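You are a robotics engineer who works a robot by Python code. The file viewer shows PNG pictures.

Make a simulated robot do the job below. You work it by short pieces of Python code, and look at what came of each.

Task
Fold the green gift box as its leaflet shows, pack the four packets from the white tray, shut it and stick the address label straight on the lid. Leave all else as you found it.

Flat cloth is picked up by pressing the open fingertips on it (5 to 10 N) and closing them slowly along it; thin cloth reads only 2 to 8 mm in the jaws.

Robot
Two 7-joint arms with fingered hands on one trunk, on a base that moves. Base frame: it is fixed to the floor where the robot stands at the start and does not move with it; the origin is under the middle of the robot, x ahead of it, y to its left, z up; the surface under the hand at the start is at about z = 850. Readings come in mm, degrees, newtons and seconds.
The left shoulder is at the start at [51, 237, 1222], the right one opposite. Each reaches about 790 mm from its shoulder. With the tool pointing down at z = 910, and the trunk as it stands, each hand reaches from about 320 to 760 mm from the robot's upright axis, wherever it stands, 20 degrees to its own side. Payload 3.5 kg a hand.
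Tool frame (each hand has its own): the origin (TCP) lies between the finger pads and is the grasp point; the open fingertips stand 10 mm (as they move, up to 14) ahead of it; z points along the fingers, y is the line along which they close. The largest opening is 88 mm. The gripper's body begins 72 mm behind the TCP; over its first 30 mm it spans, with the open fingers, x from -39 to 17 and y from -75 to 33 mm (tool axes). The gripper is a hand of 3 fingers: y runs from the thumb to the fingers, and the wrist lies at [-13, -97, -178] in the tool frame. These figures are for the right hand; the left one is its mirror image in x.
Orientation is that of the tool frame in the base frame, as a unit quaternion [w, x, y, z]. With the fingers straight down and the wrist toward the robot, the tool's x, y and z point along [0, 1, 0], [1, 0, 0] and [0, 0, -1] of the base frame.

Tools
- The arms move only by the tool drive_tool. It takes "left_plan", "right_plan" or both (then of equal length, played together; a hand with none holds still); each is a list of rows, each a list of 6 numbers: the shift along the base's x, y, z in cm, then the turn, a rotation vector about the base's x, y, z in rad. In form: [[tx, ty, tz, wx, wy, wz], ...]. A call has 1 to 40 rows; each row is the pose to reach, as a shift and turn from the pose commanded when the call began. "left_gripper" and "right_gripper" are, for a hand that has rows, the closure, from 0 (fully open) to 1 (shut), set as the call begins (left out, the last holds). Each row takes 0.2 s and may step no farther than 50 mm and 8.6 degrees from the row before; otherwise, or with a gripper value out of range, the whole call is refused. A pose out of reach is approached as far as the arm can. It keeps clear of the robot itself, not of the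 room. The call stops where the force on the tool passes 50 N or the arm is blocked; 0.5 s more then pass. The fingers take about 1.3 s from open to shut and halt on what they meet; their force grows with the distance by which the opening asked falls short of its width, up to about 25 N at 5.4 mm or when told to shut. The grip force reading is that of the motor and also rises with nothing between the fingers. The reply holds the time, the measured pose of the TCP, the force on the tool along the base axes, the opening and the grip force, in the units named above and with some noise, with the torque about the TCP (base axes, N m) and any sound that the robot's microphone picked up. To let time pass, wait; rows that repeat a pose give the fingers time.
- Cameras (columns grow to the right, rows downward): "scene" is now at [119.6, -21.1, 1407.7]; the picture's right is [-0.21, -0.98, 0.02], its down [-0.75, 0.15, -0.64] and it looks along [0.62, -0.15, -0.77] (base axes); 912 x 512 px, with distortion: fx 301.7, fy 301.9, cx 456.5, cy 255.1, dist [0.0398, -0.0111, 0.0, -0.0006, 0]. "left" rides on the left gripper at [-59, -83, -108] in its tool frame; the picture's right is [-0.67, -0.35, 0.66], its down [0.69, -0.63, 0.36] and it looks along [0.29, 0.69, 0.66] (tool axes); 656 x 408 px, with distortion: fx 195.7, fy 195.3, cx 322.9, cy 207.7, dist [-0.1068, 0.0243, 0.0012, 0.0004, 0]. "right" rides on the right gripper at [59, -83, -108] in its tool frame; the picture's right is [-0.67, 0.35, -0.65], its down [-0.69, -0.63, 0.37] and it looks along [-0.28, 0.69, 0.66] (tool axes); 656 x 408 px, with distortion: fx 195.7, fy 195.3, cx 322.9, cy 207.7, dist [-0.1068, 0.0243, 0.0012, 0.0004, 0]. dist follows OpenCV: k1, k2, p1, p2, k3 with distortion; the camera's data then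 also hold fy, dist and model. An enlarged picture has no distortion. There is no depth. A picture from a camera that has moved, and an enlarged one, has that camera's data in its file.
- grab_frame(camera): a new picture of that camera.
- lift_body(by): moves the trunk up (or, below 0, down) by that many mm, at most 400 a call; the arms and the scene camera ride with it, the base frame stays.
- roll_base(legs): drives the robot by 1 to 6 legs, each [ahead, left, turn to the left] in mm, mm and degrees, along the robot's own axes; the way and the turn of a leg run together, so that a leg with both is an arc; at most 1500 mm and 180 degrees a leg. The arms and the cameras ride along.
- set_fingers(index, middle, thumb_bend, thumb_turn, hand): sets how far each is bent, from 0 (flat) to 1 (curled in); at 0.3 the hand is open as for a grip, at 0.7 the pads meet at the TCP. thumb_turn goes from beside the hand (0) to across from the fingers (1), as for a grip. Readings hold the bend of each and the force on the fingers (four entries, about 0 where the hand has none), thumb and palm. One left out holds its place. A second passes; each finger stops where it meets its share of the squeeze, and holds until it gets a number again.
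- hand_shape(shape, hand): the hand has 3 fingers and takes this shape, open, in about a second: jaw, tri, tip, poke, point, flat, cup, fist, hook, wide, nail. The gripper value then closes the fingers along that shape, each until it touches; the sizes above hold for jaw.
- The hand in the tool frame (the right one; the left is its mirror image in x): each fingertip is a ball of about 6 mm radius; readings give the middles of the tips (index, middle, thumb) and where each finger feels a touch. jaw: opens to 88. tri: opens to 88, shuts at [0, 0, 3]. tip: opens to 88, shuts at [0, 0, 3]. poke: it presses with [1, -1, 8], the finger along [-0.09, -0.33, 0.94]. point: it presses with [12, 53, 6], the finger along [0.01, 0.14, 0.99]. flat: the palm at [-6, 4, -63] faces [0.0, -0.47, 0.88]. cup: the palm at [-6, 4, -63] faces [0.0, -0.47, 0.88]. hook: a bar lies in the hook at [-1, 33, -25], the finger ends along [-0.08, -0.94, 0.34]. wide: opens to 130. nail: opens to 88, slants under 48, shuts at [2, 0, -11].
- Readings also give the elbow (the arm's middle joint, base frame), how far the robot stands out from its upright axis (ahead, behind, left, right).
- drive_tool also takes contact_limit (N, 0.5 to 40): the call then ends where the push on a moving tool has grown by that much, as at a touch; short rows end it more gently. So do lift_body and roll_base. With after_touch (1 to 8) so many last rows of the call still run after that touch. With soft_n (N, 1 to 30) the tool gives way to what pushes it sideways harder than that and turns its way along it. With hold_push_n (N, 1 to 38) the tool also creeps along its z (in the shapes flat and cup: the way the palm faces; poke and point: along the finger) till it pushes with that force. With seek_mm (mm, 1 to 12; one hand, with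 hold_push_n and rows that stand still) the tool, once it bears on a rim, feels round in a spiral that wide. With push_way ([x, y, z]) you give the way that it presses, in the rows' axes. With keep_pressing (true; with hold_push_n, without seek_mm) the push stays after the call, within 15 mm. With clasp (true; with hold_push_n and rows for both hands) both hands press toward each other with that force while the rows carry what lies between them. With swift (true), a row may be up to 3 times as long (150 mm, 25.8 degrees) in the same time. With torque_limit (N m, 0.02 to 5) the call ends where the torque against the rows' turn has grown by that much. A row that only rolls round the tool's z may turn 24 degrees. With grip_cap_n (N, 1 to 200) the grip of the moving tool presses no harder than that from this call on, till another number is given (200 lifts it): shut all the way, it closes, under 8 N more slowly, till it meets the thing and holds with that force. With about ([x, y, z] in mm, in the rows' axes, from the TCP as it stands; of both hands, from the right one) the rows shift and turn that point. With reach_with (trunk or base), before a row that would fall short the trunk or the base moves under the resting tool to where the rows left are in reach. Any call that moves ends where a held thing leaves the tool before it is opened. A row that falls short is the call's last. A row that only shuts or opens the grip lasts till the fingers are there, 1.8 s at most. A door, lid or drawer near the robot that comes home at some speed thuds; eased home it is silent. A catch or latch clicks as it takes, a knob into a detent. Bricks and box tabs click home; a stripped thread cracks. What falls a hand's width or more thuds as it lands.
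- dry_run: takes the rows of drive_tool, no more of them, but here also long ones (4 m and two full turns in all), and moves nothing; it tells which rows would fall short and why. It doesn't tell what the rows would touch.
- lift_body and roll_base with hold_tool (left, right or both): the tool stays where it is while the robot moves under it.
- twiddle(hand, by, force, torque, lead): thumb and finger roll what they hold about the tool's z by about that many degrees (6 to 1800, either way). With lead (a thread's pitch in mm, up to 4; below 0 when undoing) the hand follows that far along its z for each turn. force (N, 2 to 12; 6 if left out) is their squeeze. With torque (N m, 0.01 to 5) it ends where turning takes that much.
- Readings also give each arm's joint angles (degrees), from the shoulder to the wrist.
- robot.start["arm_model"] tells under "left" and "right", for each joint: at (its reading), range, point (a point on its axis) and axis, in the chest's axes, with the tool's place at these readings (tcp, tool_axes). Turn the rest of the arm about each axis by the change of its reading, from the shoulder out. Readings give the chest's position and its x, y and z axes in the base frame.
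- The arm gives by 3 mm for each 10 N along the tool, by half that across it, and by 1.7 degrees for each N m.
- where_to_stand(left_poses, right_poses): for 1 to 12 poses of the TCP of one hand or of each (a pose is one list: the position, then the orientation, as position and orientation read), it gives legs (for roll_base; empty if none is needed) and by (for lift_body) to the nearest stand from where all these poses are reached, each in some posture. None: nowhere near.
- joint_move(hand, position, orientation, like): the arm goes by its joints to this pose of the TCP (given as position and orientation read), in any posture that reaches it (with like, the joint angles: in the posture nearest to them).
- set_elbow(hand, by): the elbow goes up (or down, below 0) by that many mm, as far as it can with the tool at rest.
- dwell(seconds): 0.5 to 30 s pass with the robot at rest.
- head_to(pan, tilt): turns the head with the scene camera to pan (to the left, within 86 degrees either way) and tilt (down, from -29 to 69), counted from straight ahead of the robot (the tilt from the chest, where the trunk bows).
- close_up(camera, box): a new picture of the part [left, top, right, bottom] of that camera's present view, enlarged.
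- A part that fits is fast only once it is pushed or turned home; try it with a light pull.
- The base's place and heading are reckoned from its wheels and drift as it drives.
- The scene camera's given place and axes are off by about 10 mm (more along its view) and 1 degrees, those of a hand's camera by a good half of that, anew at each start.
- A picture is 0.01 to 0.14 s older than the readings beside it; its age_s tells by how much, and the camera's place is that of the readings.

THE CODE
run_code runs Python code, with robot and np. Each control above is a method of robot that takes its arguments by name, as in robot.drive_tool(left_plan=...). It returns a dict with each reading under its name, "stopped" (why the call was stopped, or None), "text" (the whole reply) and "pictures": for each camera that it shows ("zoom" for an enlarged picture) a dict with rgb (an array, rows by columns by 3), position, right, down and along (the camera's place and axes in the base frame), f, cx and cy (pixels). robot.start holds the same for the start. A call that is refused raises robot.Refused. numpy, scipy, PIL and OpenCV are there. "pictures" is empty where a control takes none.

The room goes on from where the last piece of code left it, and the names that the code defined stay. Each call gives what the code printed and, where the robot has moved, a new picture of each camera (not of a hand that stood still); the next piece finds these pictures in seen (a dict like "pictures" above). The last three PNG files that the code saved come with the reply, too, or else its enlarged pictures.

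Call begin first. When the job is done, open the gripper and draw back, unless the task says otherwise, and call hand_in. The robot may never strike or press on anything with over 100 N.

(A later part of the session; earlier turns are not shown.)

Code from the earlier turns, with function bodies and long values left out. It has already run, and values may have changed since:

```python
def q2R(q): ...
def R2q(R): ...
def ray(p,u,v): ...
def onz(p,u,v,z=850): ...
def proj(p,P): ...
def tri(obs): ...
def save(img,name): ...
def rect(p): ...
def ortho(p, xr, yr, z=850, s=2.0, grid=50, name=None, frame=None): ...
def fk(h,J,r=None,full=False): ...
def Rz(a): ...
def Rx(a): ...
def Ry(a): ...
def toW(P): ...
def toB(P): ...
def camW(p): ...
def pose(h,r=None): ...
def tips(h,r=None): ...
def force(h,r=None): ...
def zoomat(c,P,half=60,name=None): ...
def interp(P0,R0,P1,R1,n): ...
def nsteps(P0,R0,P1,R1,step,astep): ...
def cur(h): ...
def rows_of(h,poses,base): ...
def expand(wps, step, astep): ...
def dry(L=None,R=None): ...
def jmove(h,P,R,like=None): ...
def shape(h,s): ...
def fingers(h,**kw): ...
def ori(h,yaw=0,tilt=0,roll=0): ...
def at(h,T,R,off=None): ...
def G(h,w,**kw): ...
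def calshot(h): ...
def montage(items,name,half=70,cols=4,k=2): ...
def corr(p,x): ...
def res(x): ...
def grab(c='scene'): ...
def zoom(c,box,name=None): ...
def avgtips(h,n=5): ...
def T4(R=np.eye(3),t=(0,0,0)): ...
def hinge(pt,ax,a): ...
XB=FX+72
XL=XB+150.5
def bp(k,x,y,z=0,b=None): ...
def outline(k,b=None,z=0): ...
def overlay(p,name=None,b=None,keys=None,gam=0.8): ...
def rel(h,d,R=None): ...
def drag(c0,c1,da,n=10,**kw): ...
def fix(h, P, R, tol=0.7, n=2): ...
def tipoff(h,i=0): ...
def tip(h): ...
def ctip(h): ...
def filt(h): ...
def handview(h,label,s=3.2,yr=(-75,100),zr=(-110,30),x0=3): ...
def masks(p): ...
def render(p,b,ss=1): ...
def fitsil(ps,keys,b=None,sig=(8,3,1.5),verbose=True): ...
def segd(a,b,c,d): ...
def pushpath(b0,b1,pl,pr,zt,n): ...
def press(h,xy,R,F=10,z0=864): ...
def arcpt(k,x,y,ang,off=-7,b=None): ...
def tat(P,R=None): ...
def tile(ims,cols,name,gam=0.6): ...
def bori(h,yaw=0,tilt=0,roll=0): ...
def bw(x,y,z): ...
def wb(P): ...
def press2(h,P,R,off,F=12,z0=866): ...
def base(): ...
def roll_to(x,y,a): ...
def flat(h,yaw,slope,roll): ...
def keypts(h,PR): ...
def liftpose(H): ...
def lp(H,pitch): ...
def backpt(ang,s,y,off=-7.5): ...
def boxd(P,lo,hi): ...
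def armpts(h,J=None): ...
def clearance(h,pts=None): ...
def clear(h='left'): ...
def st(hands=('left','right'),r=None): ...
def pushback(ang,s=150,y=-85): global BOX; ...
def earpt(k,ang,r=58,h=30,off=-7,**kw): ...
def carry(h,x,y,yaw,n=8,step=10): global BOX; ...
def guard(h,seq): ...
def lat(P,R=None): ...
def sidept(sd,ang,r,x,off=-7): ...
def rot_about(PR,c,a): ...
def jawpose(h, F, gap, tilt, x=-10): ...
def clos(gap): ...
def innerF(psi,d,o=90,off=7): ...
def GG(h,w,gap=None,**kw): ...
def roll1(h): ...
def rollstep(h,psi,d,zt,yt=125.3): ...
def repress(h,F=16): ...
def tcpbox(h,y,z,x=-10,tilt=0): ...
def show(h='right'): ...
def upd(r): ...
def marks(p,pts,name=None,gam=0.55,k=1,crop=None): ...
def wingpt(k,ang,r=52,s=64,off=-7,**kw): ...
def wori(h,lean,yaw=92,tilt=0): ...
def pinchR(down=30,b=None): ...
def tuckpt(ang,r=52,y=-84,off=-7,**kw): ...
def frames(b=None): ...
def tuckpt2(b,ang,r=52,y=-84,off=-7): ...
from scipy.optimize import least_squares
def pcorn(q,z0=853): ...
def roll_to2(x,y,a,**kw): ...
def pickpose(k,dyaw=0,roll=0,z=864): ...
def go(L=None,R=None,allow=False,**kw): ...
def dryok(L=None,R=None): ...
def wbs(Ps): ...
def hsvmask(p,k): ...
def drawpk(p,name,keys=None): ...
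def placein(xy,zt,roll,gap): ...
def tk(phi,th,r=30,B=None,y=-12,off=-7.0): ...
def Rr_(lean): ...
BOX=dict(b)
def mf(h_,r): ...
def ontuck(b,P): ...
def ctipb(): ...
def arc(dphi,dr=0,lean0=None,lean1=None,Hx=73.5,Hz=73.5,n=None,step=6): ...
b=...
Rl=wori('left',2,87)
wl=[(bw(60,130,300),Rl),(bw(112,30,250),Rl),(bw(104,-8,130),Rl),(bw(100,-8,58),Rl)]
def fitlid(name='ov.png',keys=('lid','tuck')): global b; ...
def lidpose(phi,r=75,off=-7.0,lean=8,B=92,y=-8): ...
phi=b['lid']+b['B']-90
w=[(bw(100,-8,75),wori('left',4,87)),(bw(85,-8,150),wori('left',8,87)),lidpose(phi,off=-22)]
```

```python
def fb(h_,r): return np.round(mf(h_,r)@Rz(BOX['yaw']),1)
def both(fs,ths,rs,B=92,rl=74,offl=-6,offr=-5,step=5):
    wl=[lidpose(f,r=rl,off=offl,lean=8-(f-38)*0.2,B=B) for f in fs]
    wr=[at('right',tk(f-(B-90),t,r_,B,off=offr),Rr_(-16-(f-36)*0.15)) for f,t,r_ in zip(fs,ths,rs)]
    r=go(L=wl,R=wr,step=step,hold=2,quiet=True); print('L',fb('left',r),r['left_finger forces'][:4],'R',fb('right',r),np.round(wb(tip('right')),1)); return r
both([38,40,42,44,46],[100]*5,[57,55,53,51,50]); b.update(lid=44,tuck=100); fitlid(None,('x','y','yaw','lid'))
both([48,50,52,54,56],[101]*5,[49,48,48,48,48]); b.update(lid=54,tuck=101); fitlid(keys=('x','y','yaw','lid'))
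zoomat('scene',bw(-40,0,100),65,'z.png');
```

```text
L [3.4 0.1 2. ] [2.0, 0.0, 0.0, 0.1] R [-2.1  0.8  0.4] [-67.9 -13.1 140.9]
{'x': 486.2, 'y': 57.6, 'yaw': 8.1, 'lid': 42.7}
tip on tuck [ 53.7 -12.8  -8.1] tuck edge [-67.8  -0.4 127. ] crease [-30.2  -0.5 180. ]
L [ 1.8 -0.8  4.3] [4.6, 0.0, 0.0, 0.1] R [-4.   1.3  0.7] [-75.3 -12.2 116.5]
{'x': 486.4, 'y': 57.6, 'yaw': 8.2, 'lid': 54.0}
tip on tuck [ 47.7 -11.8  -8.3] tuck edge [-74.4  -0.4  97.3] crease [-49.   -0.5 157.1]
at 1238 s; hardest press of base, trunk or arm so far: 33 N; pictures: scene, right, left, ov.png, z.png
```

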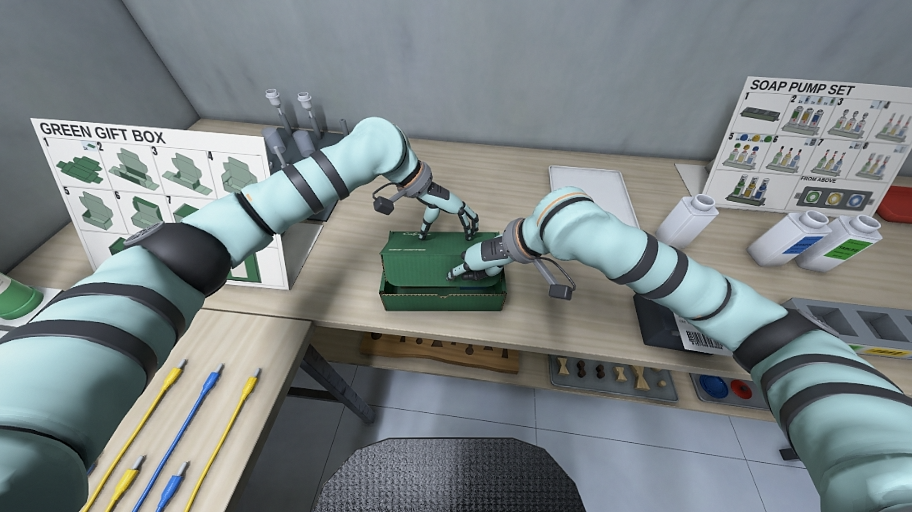

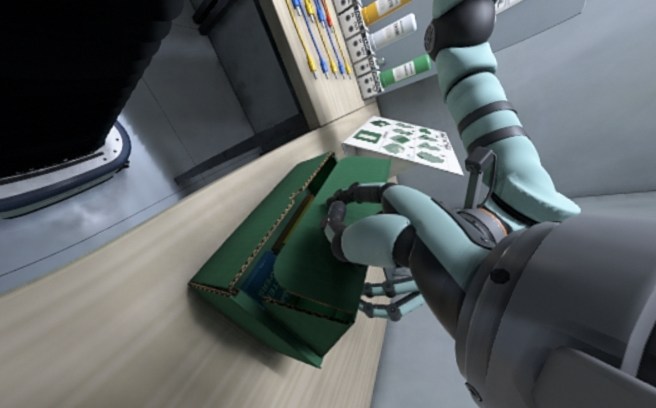

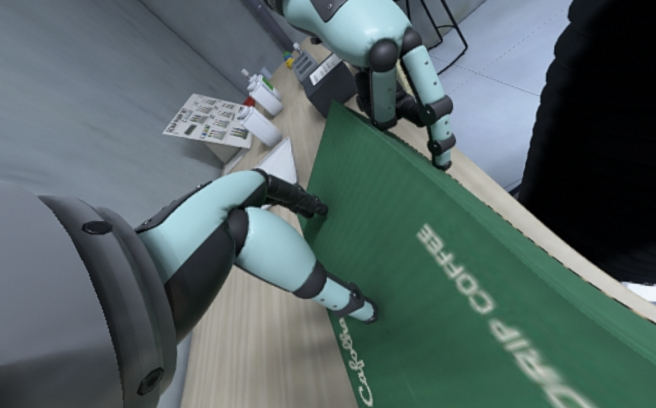

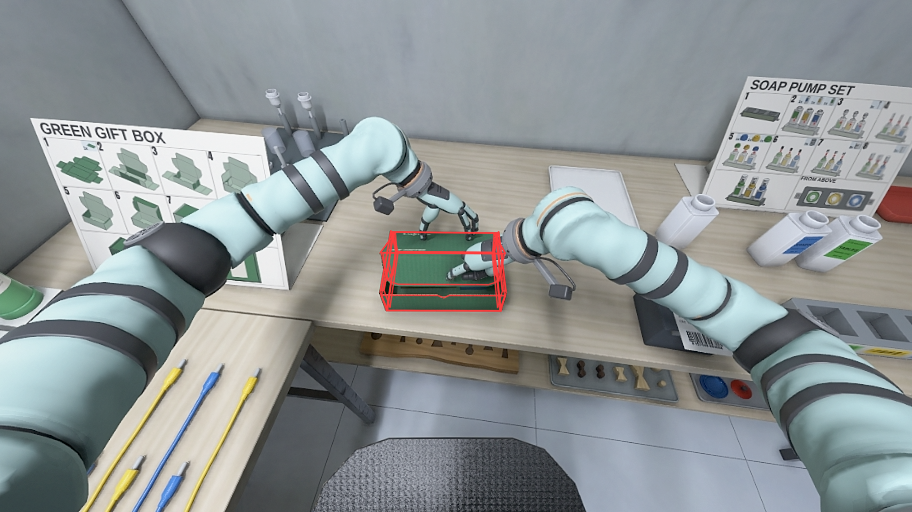

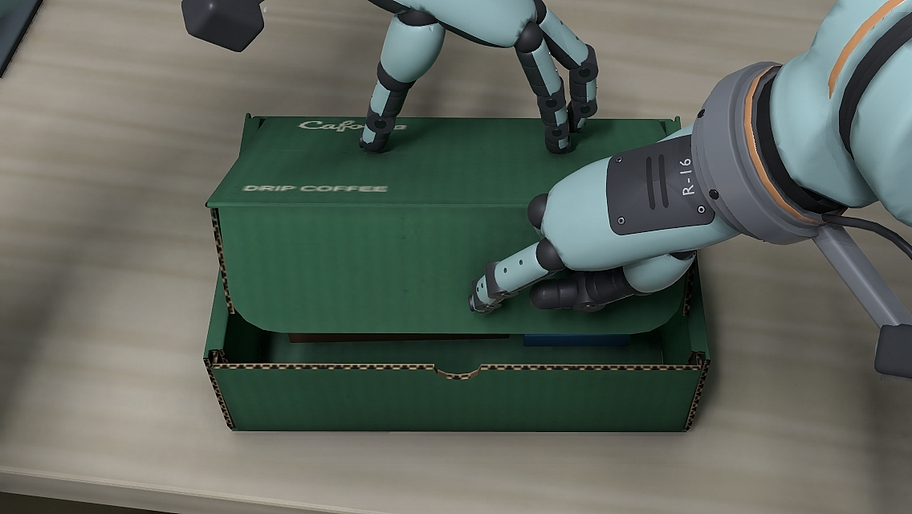

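```python
both([58,60,62,64,66],[101.5]*5,[47,46,45,44,43],step=4); b.update(lid=64,tuck=101); fitlid(None,('x','y','yaw','lid'))
zoomat('scene',bw(-40,0,80),55,'z.png'); zoomat('right',bw(-75,-40,75),110,'z2.png');
```

```text
L [8.3 0.7 7.3] [9.8, 0.0, 0.0, 0.1] R [-10.5  -0.1  -0.1] [-81.1 -11.8  95.6]
{'x': 490.4, 'y': 58.0, 'yaw': 7.8, 'lid': 63.3}
tip on tuck [ 44.8 -11.6 -13.9] tuck edge [-72.3  -0.2  72.7] crease [-56.9  -0.3 135.8]
at 1243 s; hardest press of base, trunk or arm so far: 33 N; pictures: scene, right, left, z.png, z2.png
```

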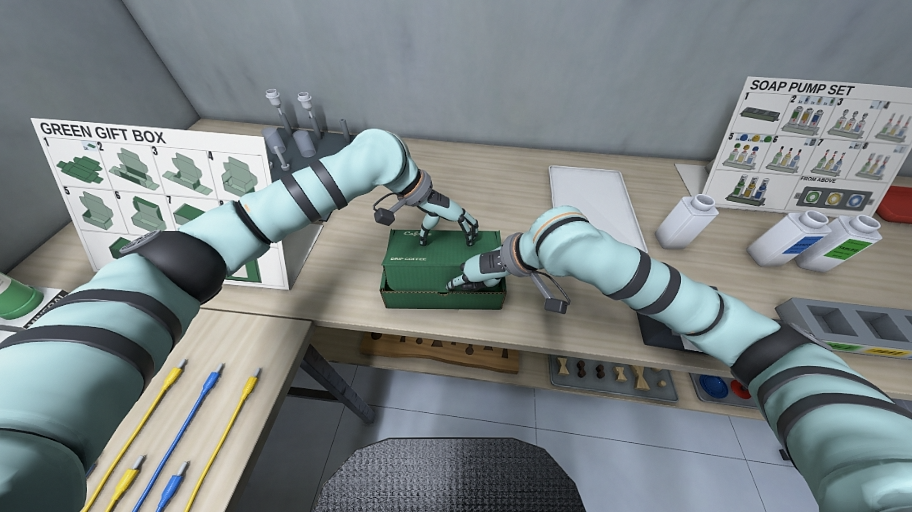

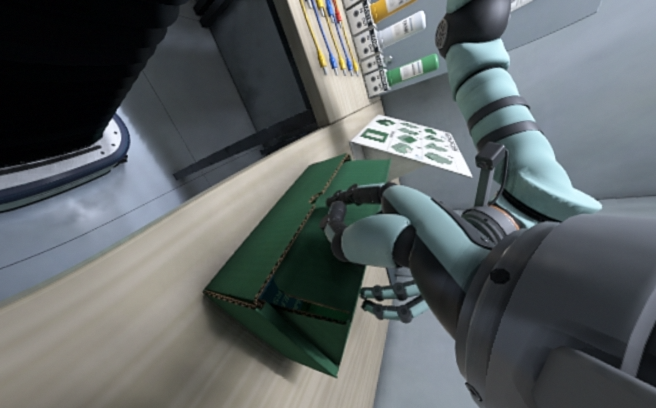

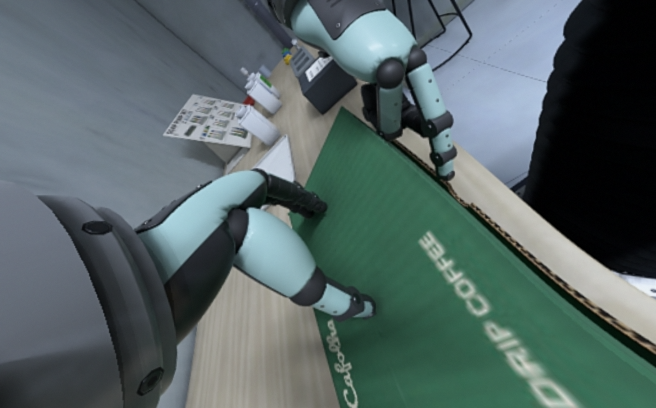

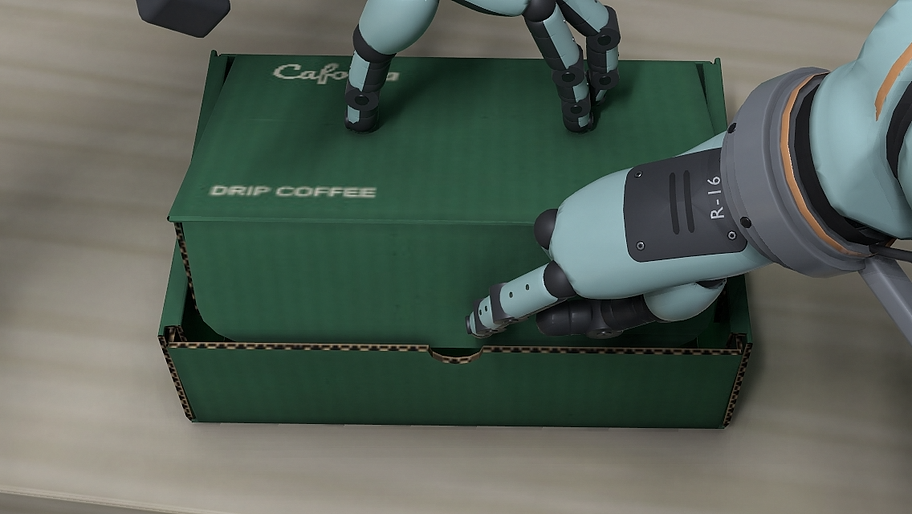

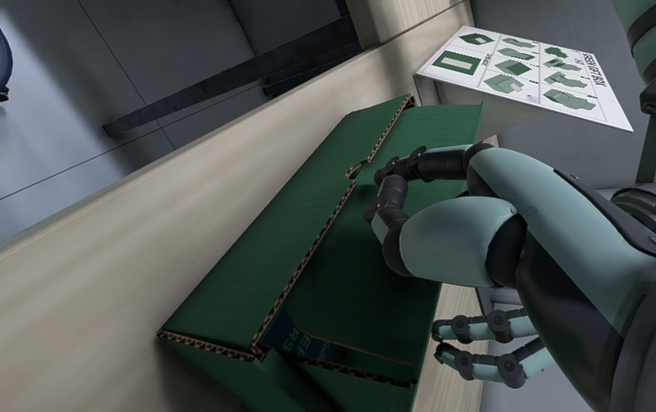

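```python
BOX.update(x=b['x'],y=b['y'],yaw=b['yaw'])
def Rr_(lean,yaw=90): return wori('right',lean,yaw)
wl=[lidpose(63,r=76,off=-6,lean=3,B=91),lidpose(60,r=76,off=-6,lean=3,B=91)]
wr=[at('right',tk(62,98,45,91,off=-7),Rr_(-27,87)),at('right',tk(59,100,48,91,off=-6),Rr_(-33,84))]
dryok(R=wr+[at('right',tk(73,99,32,91,off=-6),Rr_(-35,84))])
r=go(L=wl,R=wr,step=3,astep=2,hold=2,quiet=True); st(); print('L',fb('left',r),r['left_finger forces'][:4],'R',fb('right',r),r['right_finger forces'][:4],np.round(wb(tip('right')),1))
b.update(lid=59,tuck=101,B=91); fitlid(None,('x','y','yaw','lid'))
zq=zoomat('scene',bw(-40,0,80),55); overlay(zq,'z.png',b,keys=['tuck','F','lid']); zoomat('left',bw(-65,-20,110),110,'z2.png');
```

```text
L P [507.9  52.3 966. ] F [0.2 0.2 0.1] ff [0.1, 0.0, 0.0, 0.1, 0.1] J [66, 30, -52, 76, 114, -82, -14] el [284, 329, 1122] leaflet 175
R P [428.8 -16.5 959.8] F [-0.9 -0.8  1.2] ff [1.8, 0.0, 0.1, 0.0, 0.0] J [36, 39, -43, 127, 58, -75, -2] el [272, -390, 1022] disp 97
L [0.2 0.2 0.1] [0.1, 0.0, 0.0, 0.1] R [-1.  -0.6  1.2] [1.8, 0.0, 0.1, 0.1] [-76.6 -12.2 106.3]
{'x': 494.5, 'y': 57.2, 'yaw': 8.2, 'lid': 59.5}
tip on tuck [ 46.9 -10.3 -11.6] tuck edge [-71.4  -1.9  85.4] crease [-50.8  -1.7 147.1]
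at 1248 s; hardest press of base, trunk or arm so far: 33 N; pictures: scene, right, left, z.png, z2.png
```

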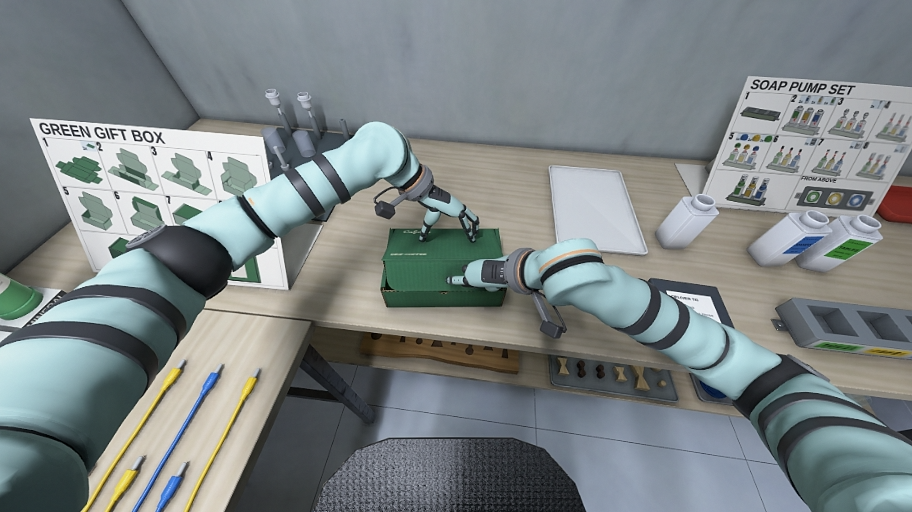

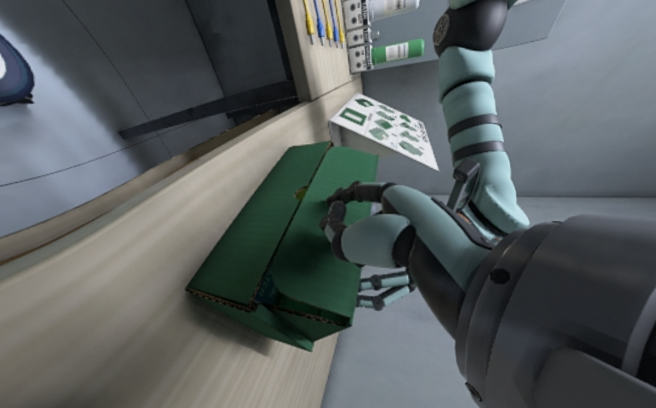

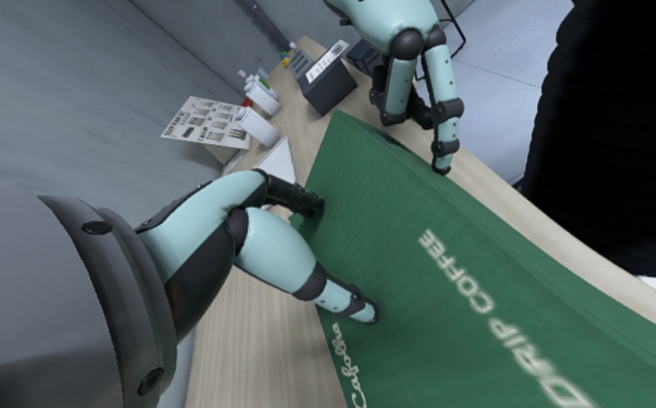

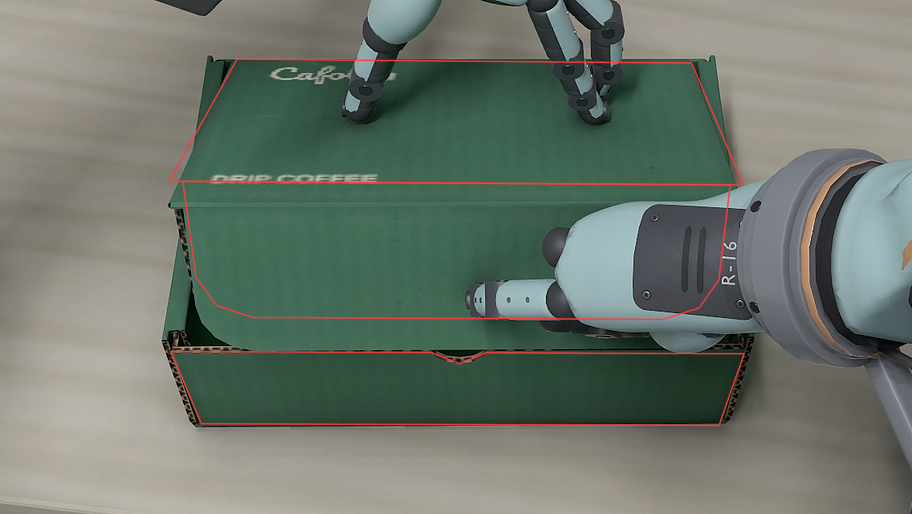

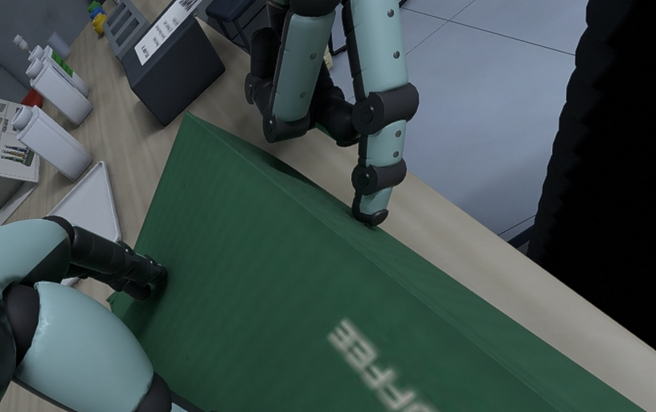

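```python
def fitpts(p_,b0,pts,lines,keys):
    # pts: (panel,x,y,z,u,v); lines: (panel,x,z,u,v) -> row of the line x=const at column u
    def f(x):
        bb=dict(b0); bb.update(zip(keys,x)); o=[]
        for k,x_,y_,z_,u,v in pts: o+=list(proj(p_,bp(k,x_,y_,z_,bb))[0]-[u,v])
        for k,x_,z_,u,v in lines:
            q=proj(p_,np.array([bp(k,x_,80,z_,bb),bp(k,x_,-80,z_,bb)])); o.append(np.interp(u,q[:,0],q[:,1])-v)
        return np.array(o)
    s=least_squares(f,[b0[k] for k in keys]); bb=dict(b0); bb.update(zip(keys,map(float,s.x))); print({k:round(bb[k],1) for k in keys},np.round(s.fun,1)); return bb
b=fitpts(zq,b,[('lid',XL,107.5,0,170,205),('F',-77.5,115.5,-1,199,427),('F',-77.5,-115.5,-1,722,427),('F',-150,115.5,0,171,350),('F',-150,-115.5,0,745,351)],[('tuck',XL+65,-1,350,350),('lid',XL,0,450,204),('lid',XB,-1,480,61)],['x','y','yaw','lid','tuck','B','F'])
BOX.update(x=b['x'],y=b['y'],yaw=b['yaw'],F=b['F'])
print('tip on tuck',ontuck(b,tip('right')),'edge',np.round(wb(bp('tuck',XL+65,0,0,b)),1),'crease',np.round(wb(bp('tuck',XL,0,0,b)),1),'rim',np.round(wb(bp('F',-150,50,1,b)),1))
print([np.round((np.linalg.inv(frames(b)['lid'])@np.r_[t,1])[:3]-[XB,0,0],1) for t in tips('left')])
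overlay(zq,'z.png',b,keys=['tuck','F','lid']);
```

```text
{'x': 493.9, 'y': 57.1, 'yaw': 8.5, 'lid': 61.7, 'tuck': 92.0, 'B': 91.8, 'F': 86.0} [ 0.6 -0.9  2.   0.5 -2.5  0.1  0.5  0.4 -0.8 -0.3 -0.   0.9  0.2]
tip on tuck [ 39.4 -10.   -4.8] edge [-86.3  -0.   81. ] crease [-59.4  -0.  140.2] rim [-81.6  50.   73.4]
[array([ 75.9, -54.7,  -6.8]), array([ 63.1, -56.7, -11.2]), array([76.6, 43.6, -9. ])]
at 1248 s; hardest press of base, trunk or arm so far: 33 N; pictures: z.png
```

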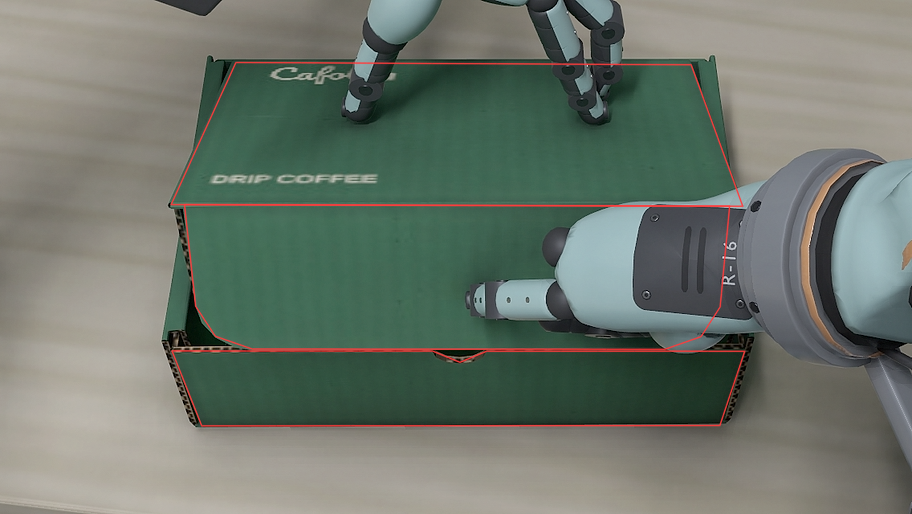

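```python
def lidpose(phi,r=75,off=-7.0,lean=8,B=92,y=-8):
    bb=dict(BOX); bb.update(lid=phi-(B-90),B=B); R=wori('left',lean,87,1.3)
    return at('left',bp('lid',XB+r,y,off,bb),R,(-2.5,0,1.5))
def both(fs,ths,rs,B=91.5,rl=76,offl=-5,offr=-4,step=3,leanl=3,leanr=-33):
    wl=[lidpose(f,r=rl,off=offl,lean=leanl,B=B) for f in fs]
    wr=[at('right',tk(f-(B-90),t,r_,B,y=-10,off=offr),Rr_(leanr,84)) for f,t,r_ in zip(fs,ths,rs)]
    r=go(L=wl,R=wr,step=step,hold=2,quiet=True); print('L',fb('left',r),r['left_finger forces'][:4],'R',fb('right',r),r['right_finger forces'][:4],np.round(wb(tip('right')),1)); return r
G('left',[lidpose(63,r=76,off=-5.5,lean=3,B=91.5)],step=2,hold=1,quiet=True); st('left')
both([63,62.5,62.5,62.5],[94,97,100,103],[39,38,37,36],step=2)
zq=zoomat('scene',bw(-40,0,80),55,'z.png'); b2=dict(BOX); b2.update(lid=61,B=91.5,tuck=103); overlay(zq,'z1.png',b2,keys=['tuck','F','lid']);
```

```text
L P [508.1  51.1 964. ] F [-1.2 -1.2  3.3] ff [0.0, 0.0, 0.0, 2.5, 0.0] J [65, 31, -51, 77, 113, -80, -15] el [280, 328, 1117] leaflet 173
L [2.4 0.6 4.1] [0.2, 0.0, 0.0, 0.0] R [-4.2 -1.4  0.3] [4.1, 0.1, 0.0, 0.0] [-74.2 -10.1 110.2]
at 1252 s; hardest press of base, trunk or arm so far: 33 N; pictures: scene, right, left, z.png, z1.png
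```

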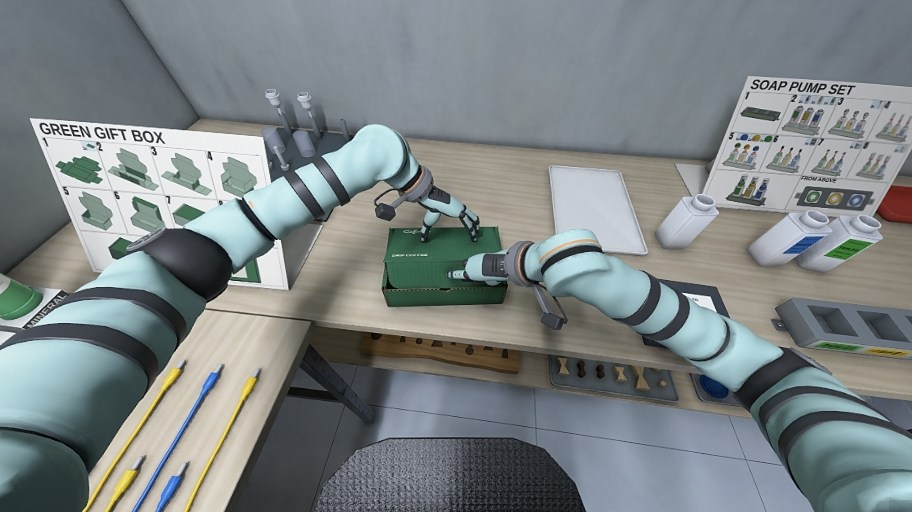

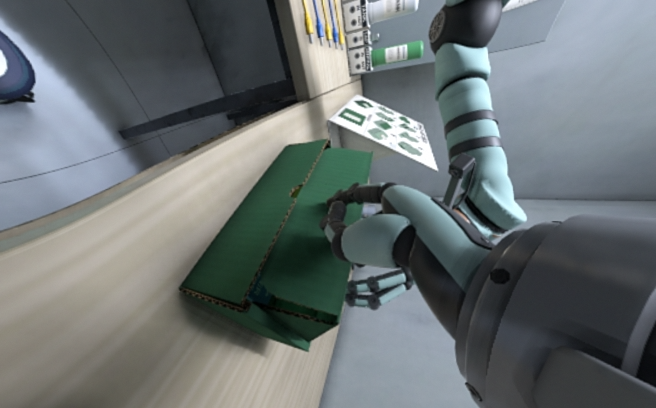

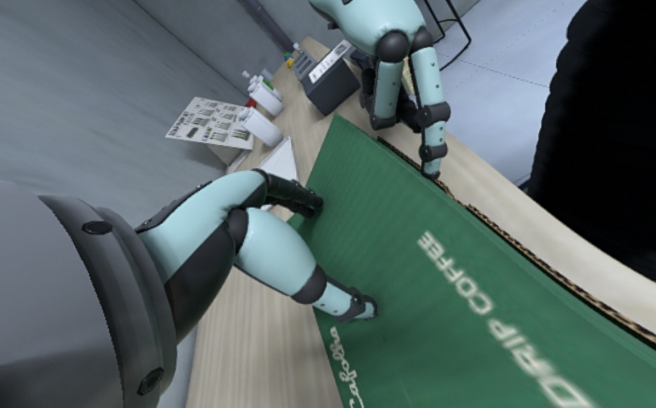

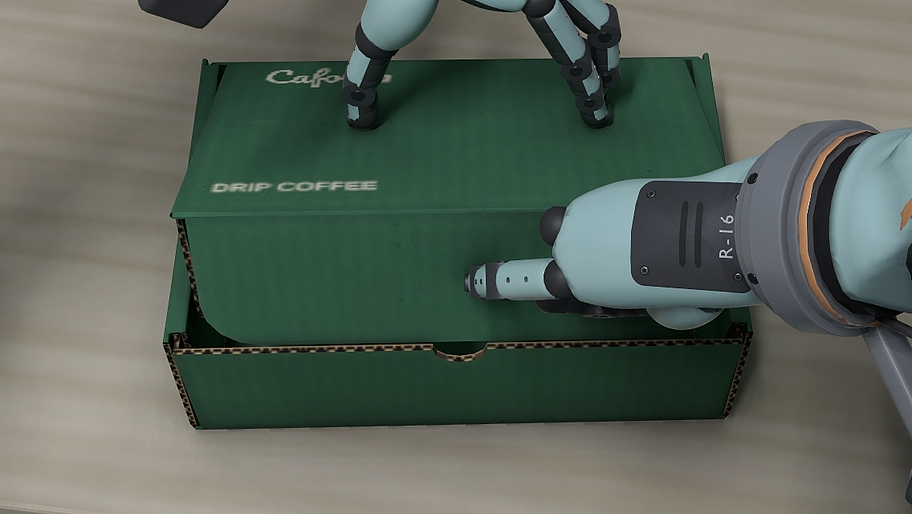

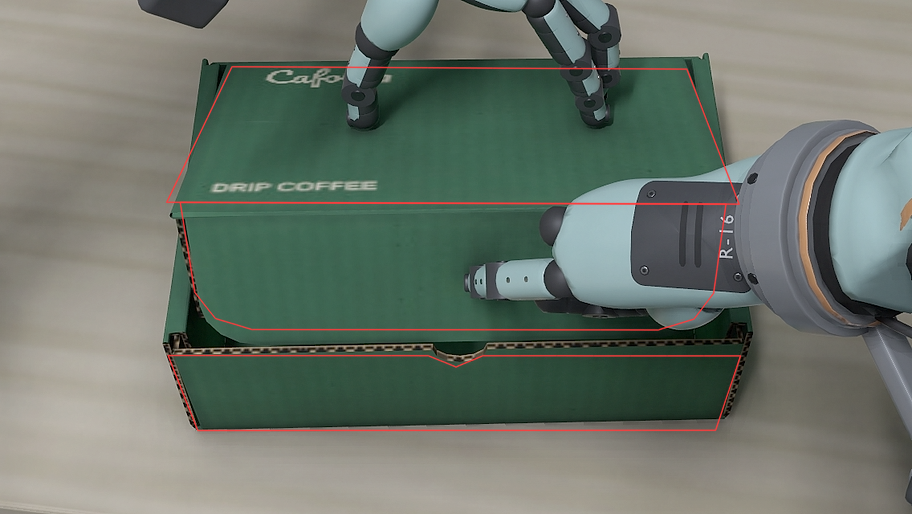

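```python
def report():
    print('tip on tuck',ontuck(b,tip('right')),'edge',np.round(wb(bp('tuck',XL+65,0,-1,b)),1),'crease',np.round(wb(bp('tuck',XL,0,0,b)),1),'rim',np.round(wb(bp('F',-150,50,1,b)),1))
    print([np.round((np.linalg.inv(frames(b)['lid'])@np.r_[t,1])[:3]-[XB,0,0],1) for t in tips('left')])
b=fitpts(zq,b,[('lid',XL,107.5,0,171,216),('F',-77.5,115.5,-1,197,429),('F',-77.5,-115.5,-1,723,419),('F',-150,115.5,0,173,352),('F',-150,-115.5,0,746,341)],[('tuck',XL+65,-1,300,344),('tuck',XL+65,-1,460,341),('lid',XL,0,450,212),('lid',XB,-1,480,59)],['x','y','yaw','lid','tuck','B','F'])
BOX.update(x=b['x'],y=b['y'],yaw=b['yaw'],F=b['F']); report()
zoom('scene',[425,278,470,303],'z.png');
```

```text
{'x': 497.6, 'y': 57.4, 'yaw': 9.8, 'lid': 63.6, 'tuck': 98.8, 'B': 91.5, 'F': 86.3} [ 1.9 -0.   4.9  1.  -4.7  0.3  0.4  0.  -2.7  0.4 -0.   0.  -0.2  0.6]
tip on tuck [29.7 -8.1 -9.2] edge [-80.  -0.  74.] crease [-61.   -0.  136.2] rim [-81.2  50.   73.4]
[array([ 81. , -56.6,  -8.9]), array([ 67.4, -58.1, -11.9]), array([78.4, 40. , -8.7])]
at 1254 s; hardest press of base, trunk or arm so far: 33 N; pictures: z.png
```

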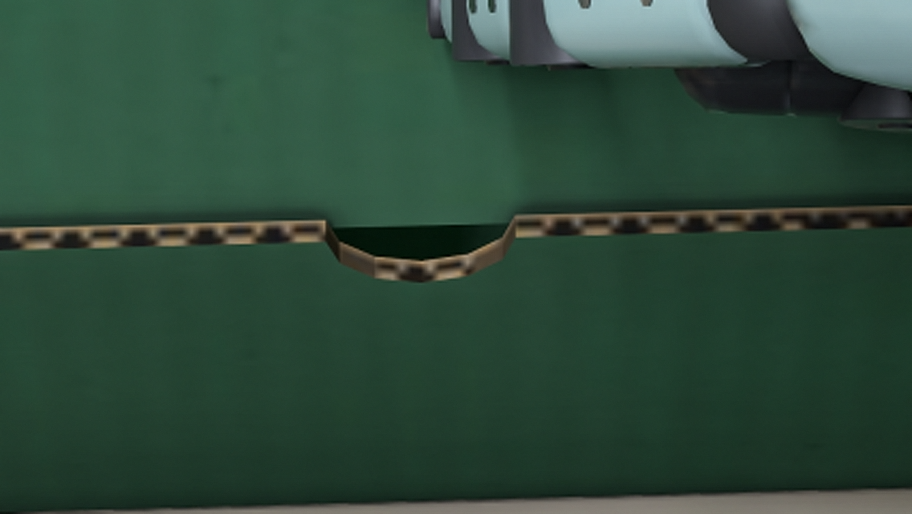

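```python
Pc,Rc=cur('right'); ct=Pc+Rc@tipoff('right'); print('cmd tip on tuck',ontuck(b,ct))
Pl,Rl_=cur('left'); cl=Pl+Rl_@np.array([-2.5,0,1.5]); ql=(np.linalg.inv(frames(b)['lid'])@np.r_[cl,1])[:3]-[XB,0,0]; print(ql)
o=ontuck(b,ct)
both([66,68,70,72,74],[100,100.5,100.5,100,99],[o[0],o[0],o[0]-0.5,o[0]-1,o[0]-1.5],rl=ql[0],offl=ql[2],offr=o[2]+0.5,step=3)
zq=zoomat('scene',bw(-40,0,80),55,'z.png');
```

```text
cmd tip on tuck [30.3 -8.1 -5.4]
[79.1 -7.9 -6.9]
L [1.2 0.5 2.1] [0.0, 0.0, 0.0, 0.0] R [-1.5  0.8 -0.2] [1.5, 0.0, 0.0, 0.0] [-79.2 -10.8  87.9]
at 1259 s; hardest press of base, trunk or arm so far: 33 N; pictures: scene, right, left, z.png
```

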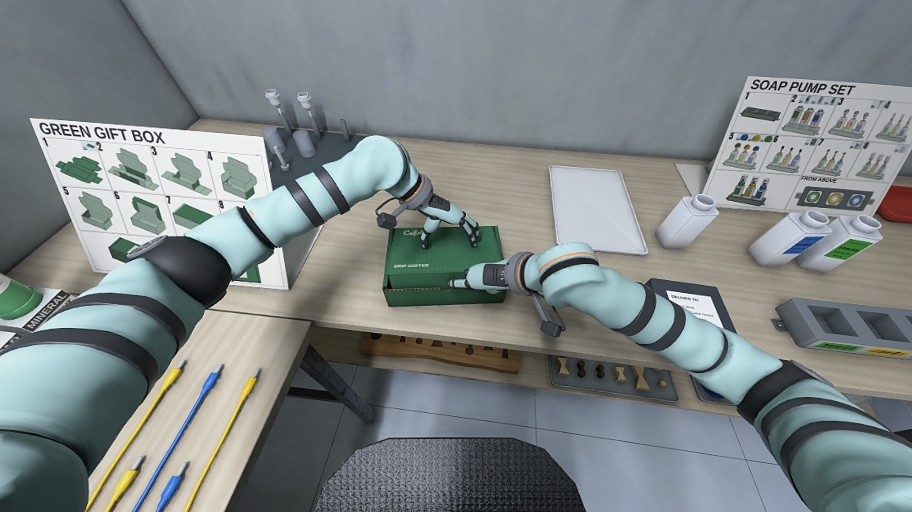

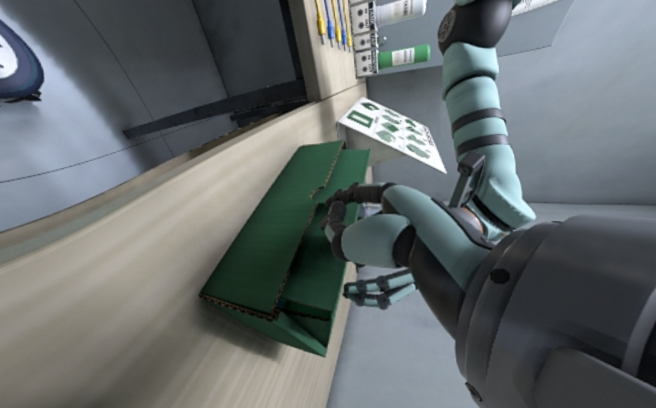

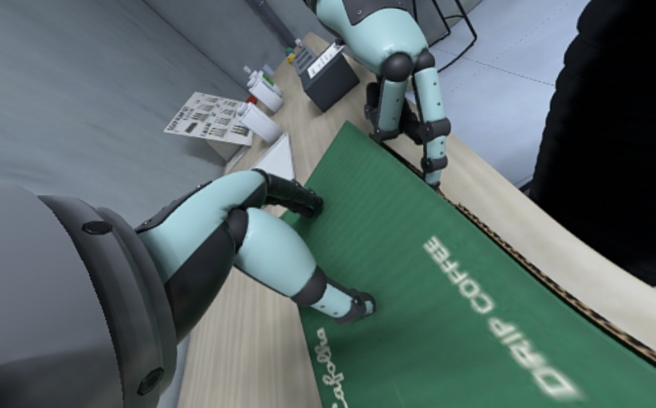

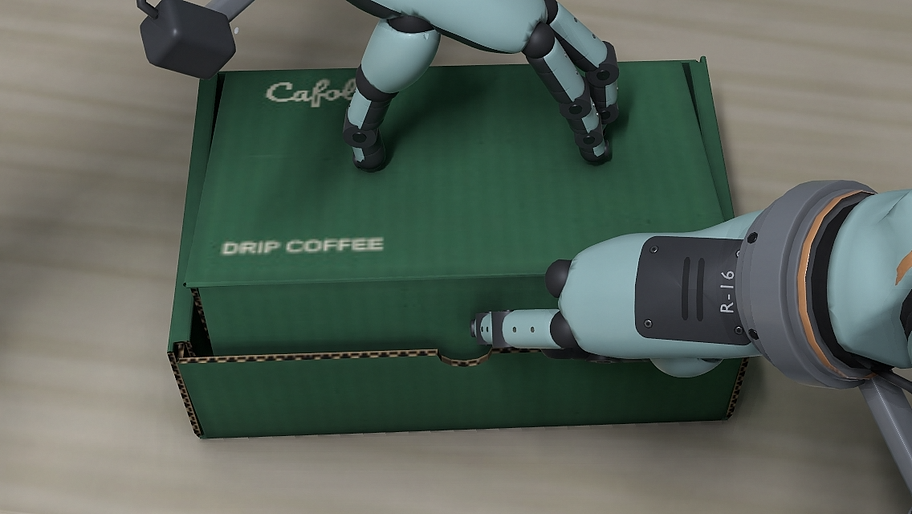

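```python
G('right',[rel('right',(-8,-1,8)),rel('right',(-18,-10,35)),(cur('right')[0]+np.array([15,-140,110]),Rr_(-12,84))],step=12,quiet=True); st('right')
for fs in ([76,78,80,82],[84,86,87],[88,89,90]):
    r=G('left',[lidpose(f,r=79,off=-6.9,lean=2,B=91.5) for f in fs],step=2,hold=2,quiet=True); print(fs[-1],fb('left',r),r['left_finger forces'][:4],np.round(wb(pose('left')[0]),1),[l for l in r['text'].split('\n') if 'sound' in l or 'click' in l or 'hear' in l])
    if fb('left',r)[2]>14: break
zq=zoomat('scene',bw(-20,0,70),55,'z.png');
```

```text
R P [ 451.2 -158.7 1050.5] F [ 0.7 -0.7  0.3] ff [0.1, 0.0, 0.0, 0.0, 0.0] J [44, 68, -28, 119, 118, -80, -16] el [266, -485, 1153] disp 201
82 [ 0.3 -0.8  1.9] [0.1, 0.1, 0.0, 0.0] [-0.2 -8.9 92.5] []
87 [-0.3 -0.3  1.7] [0.0, 0.0, 0.0, 0.1] [-1.5 -8.2 85.8] []
90 [0.1 1.3 4.5] [0.0, 4.3, 0.0, 0.0] [-1.3 -8.2 82.4] []
at 1271 s; hardest press of base, trunk or arm so far: 33 N; pictures: scene, right, left, z.png
```

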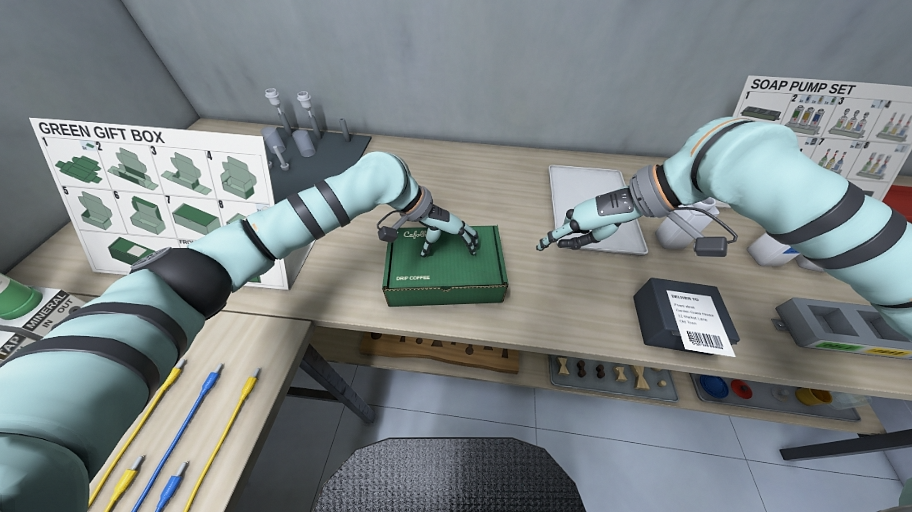

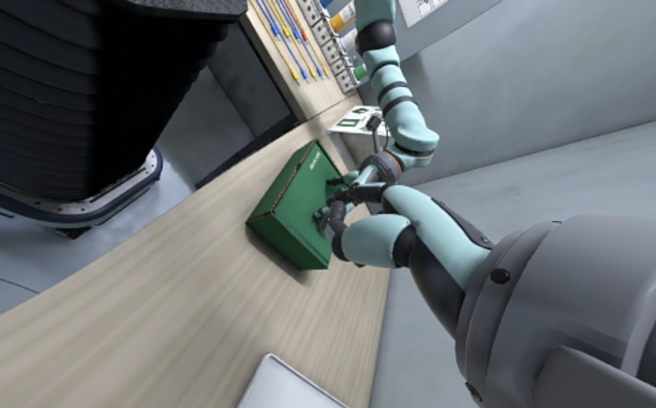

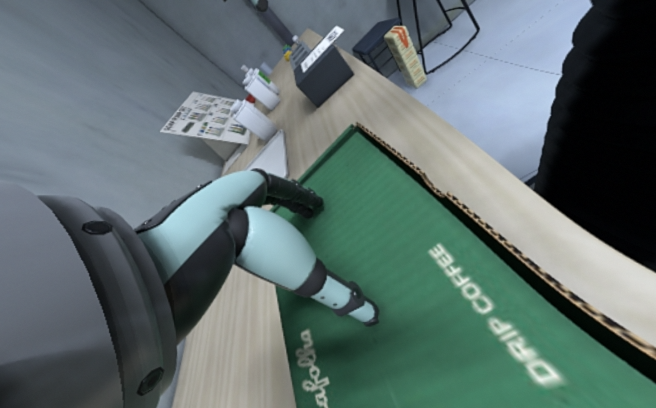

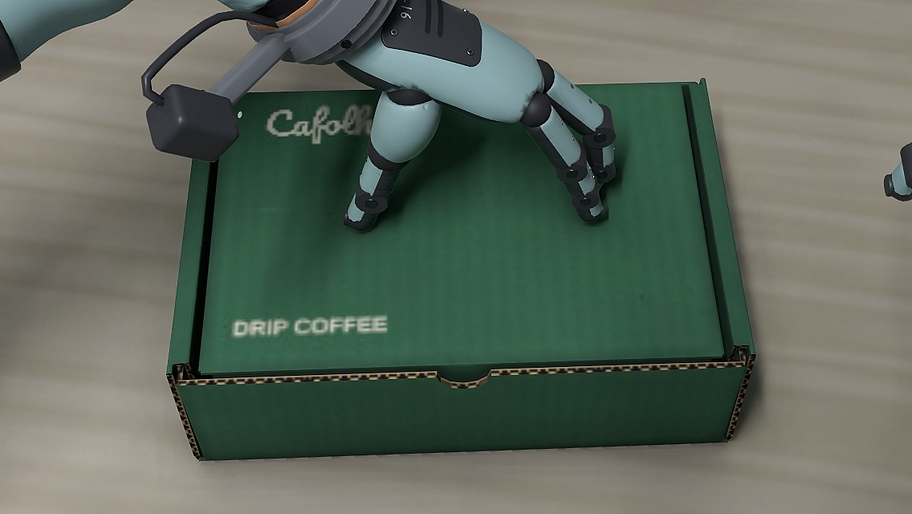

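```python
for i in range(4):
    r=G('left',[rel('left',(0,0,-0.8))],step=2,hold=2,quiet=True); f=fb('left',r); print(f,r['left_finger forces'][:4],np.round(wb(pose('left')[0]),1),[l for l in r['text'].split('\n') if 'sound' in l or 'click' in l or 'hear' in l])
    if f[2]>8.5: break
for i in range(4):
    r=G('left',[rel('left',(0,0,2.5))],step=1.5,hold=2,quiet=True); f=fb('left',r); print(f,r['left_finger forces'][:4],np.round(wb(pose('left')[0]),1))
G('left',[rel('left',(0,0,25)),(bw(-10,190,190),wori('left',0,80))],step=15,quiet=True); st('left')
zq=zoomat('scene',bw(-20,0,70),55,'z.png'); zoomat('left',bw(0,0,70),110,'z2.png'); zoomat('right',bw(0,0,70),70,'z3.png');
```

```text
[0.6 1.9 4.6] [0.0, 4.2, 0.1, 0.1] [-1.1 -8.2 82.3] []
[0.7 1.6 5.3] [0.1, 5.6, 0.2, 0.1] [-0.9 -8.4 82.1] []
[1.3 2.9 8.5] [0.0, 8.4, 0.1, 0.1] [-1.6 -8.3 82. ] []
[0.7 2.9 8.6] [0.1, 8.1, 0.0, 0.1] [-1.1 -7.1 81.5] []
[1.4 2.1 6.9] [0.1, 5.5, 0.1, 0.1] [-1.6 -7.2 82. ]
[-0.  -0.1 -0.2] [0.0, 0.0, 0.1, 0.1] [-1.2 -8.5 82.3]
[-0.  -0.1  0.1] [0.0, 0.1, 0.1, 0.0] [-0.6 -8.5 87.6]
[-0.1 -0.3 -0.4] [0.0, 0.0, 0.0, 0.0] [ -0.7 -10.1  88.8]
L P [ 454.2  244.3 1039.8] F [-0.3 -0.1  0.8] ff [0.0, 0.0, 0.0, 0.0, 0.0] J [56, 64, -40, 98, 128, -85, -14] el [180, 468, 1170] leaflet 155
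at 1283 s; hardest press of base, trunk or arm so far: 33 N; pictures: scene, left, z.png, z2.png, z3.png
```

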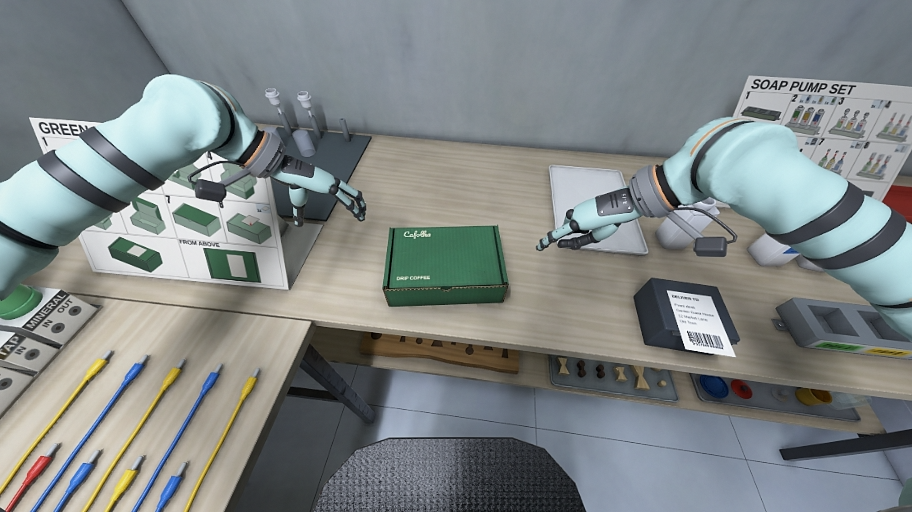

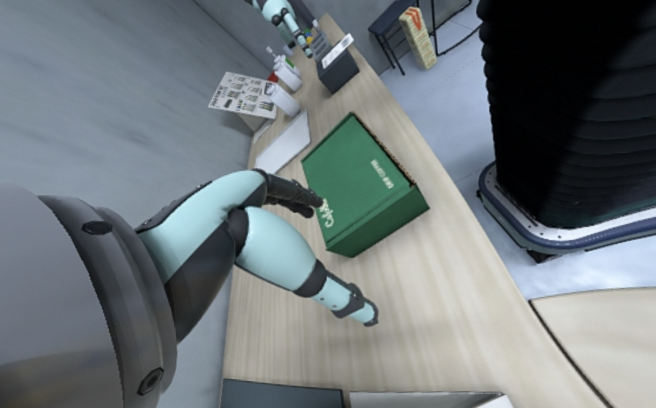

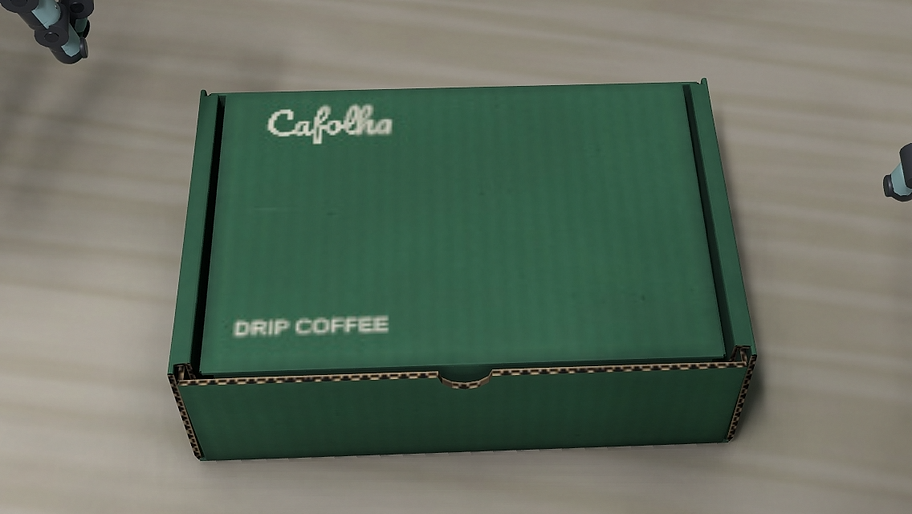

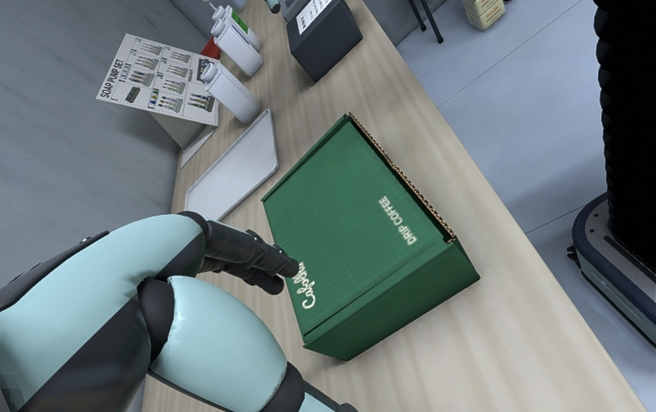

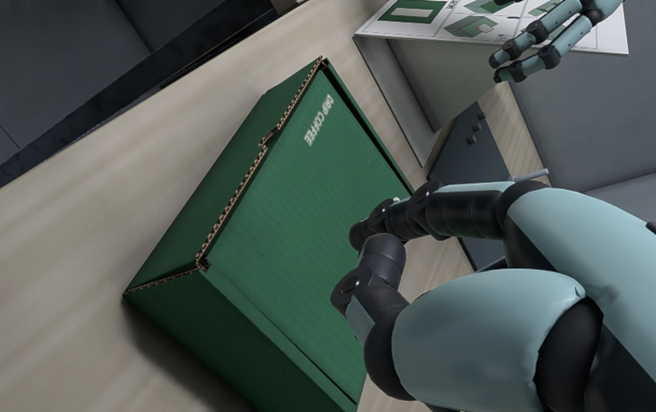

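```python
G('left',[(np.array([450,170,1150.]),wori('left',0,70))],quiet=True)
zl1=zoom('scene',[195,225,291,289],'z1.png'); zl2=zoom('scene',[205,203,285,253],'z2.png')
p=grab('scene'); b.update(lid=88.5,tuck=90,B=91.5); b=fitsil(p,['x','y','yaw'],b)
```

```text
{'x': 501.3, 'y': 57.8, 'yaw': 10.5}
at 1284 s; hardest press of base, trunk or arm so far: 33 N; pictures: scene, left, z1.png, z2.png
```

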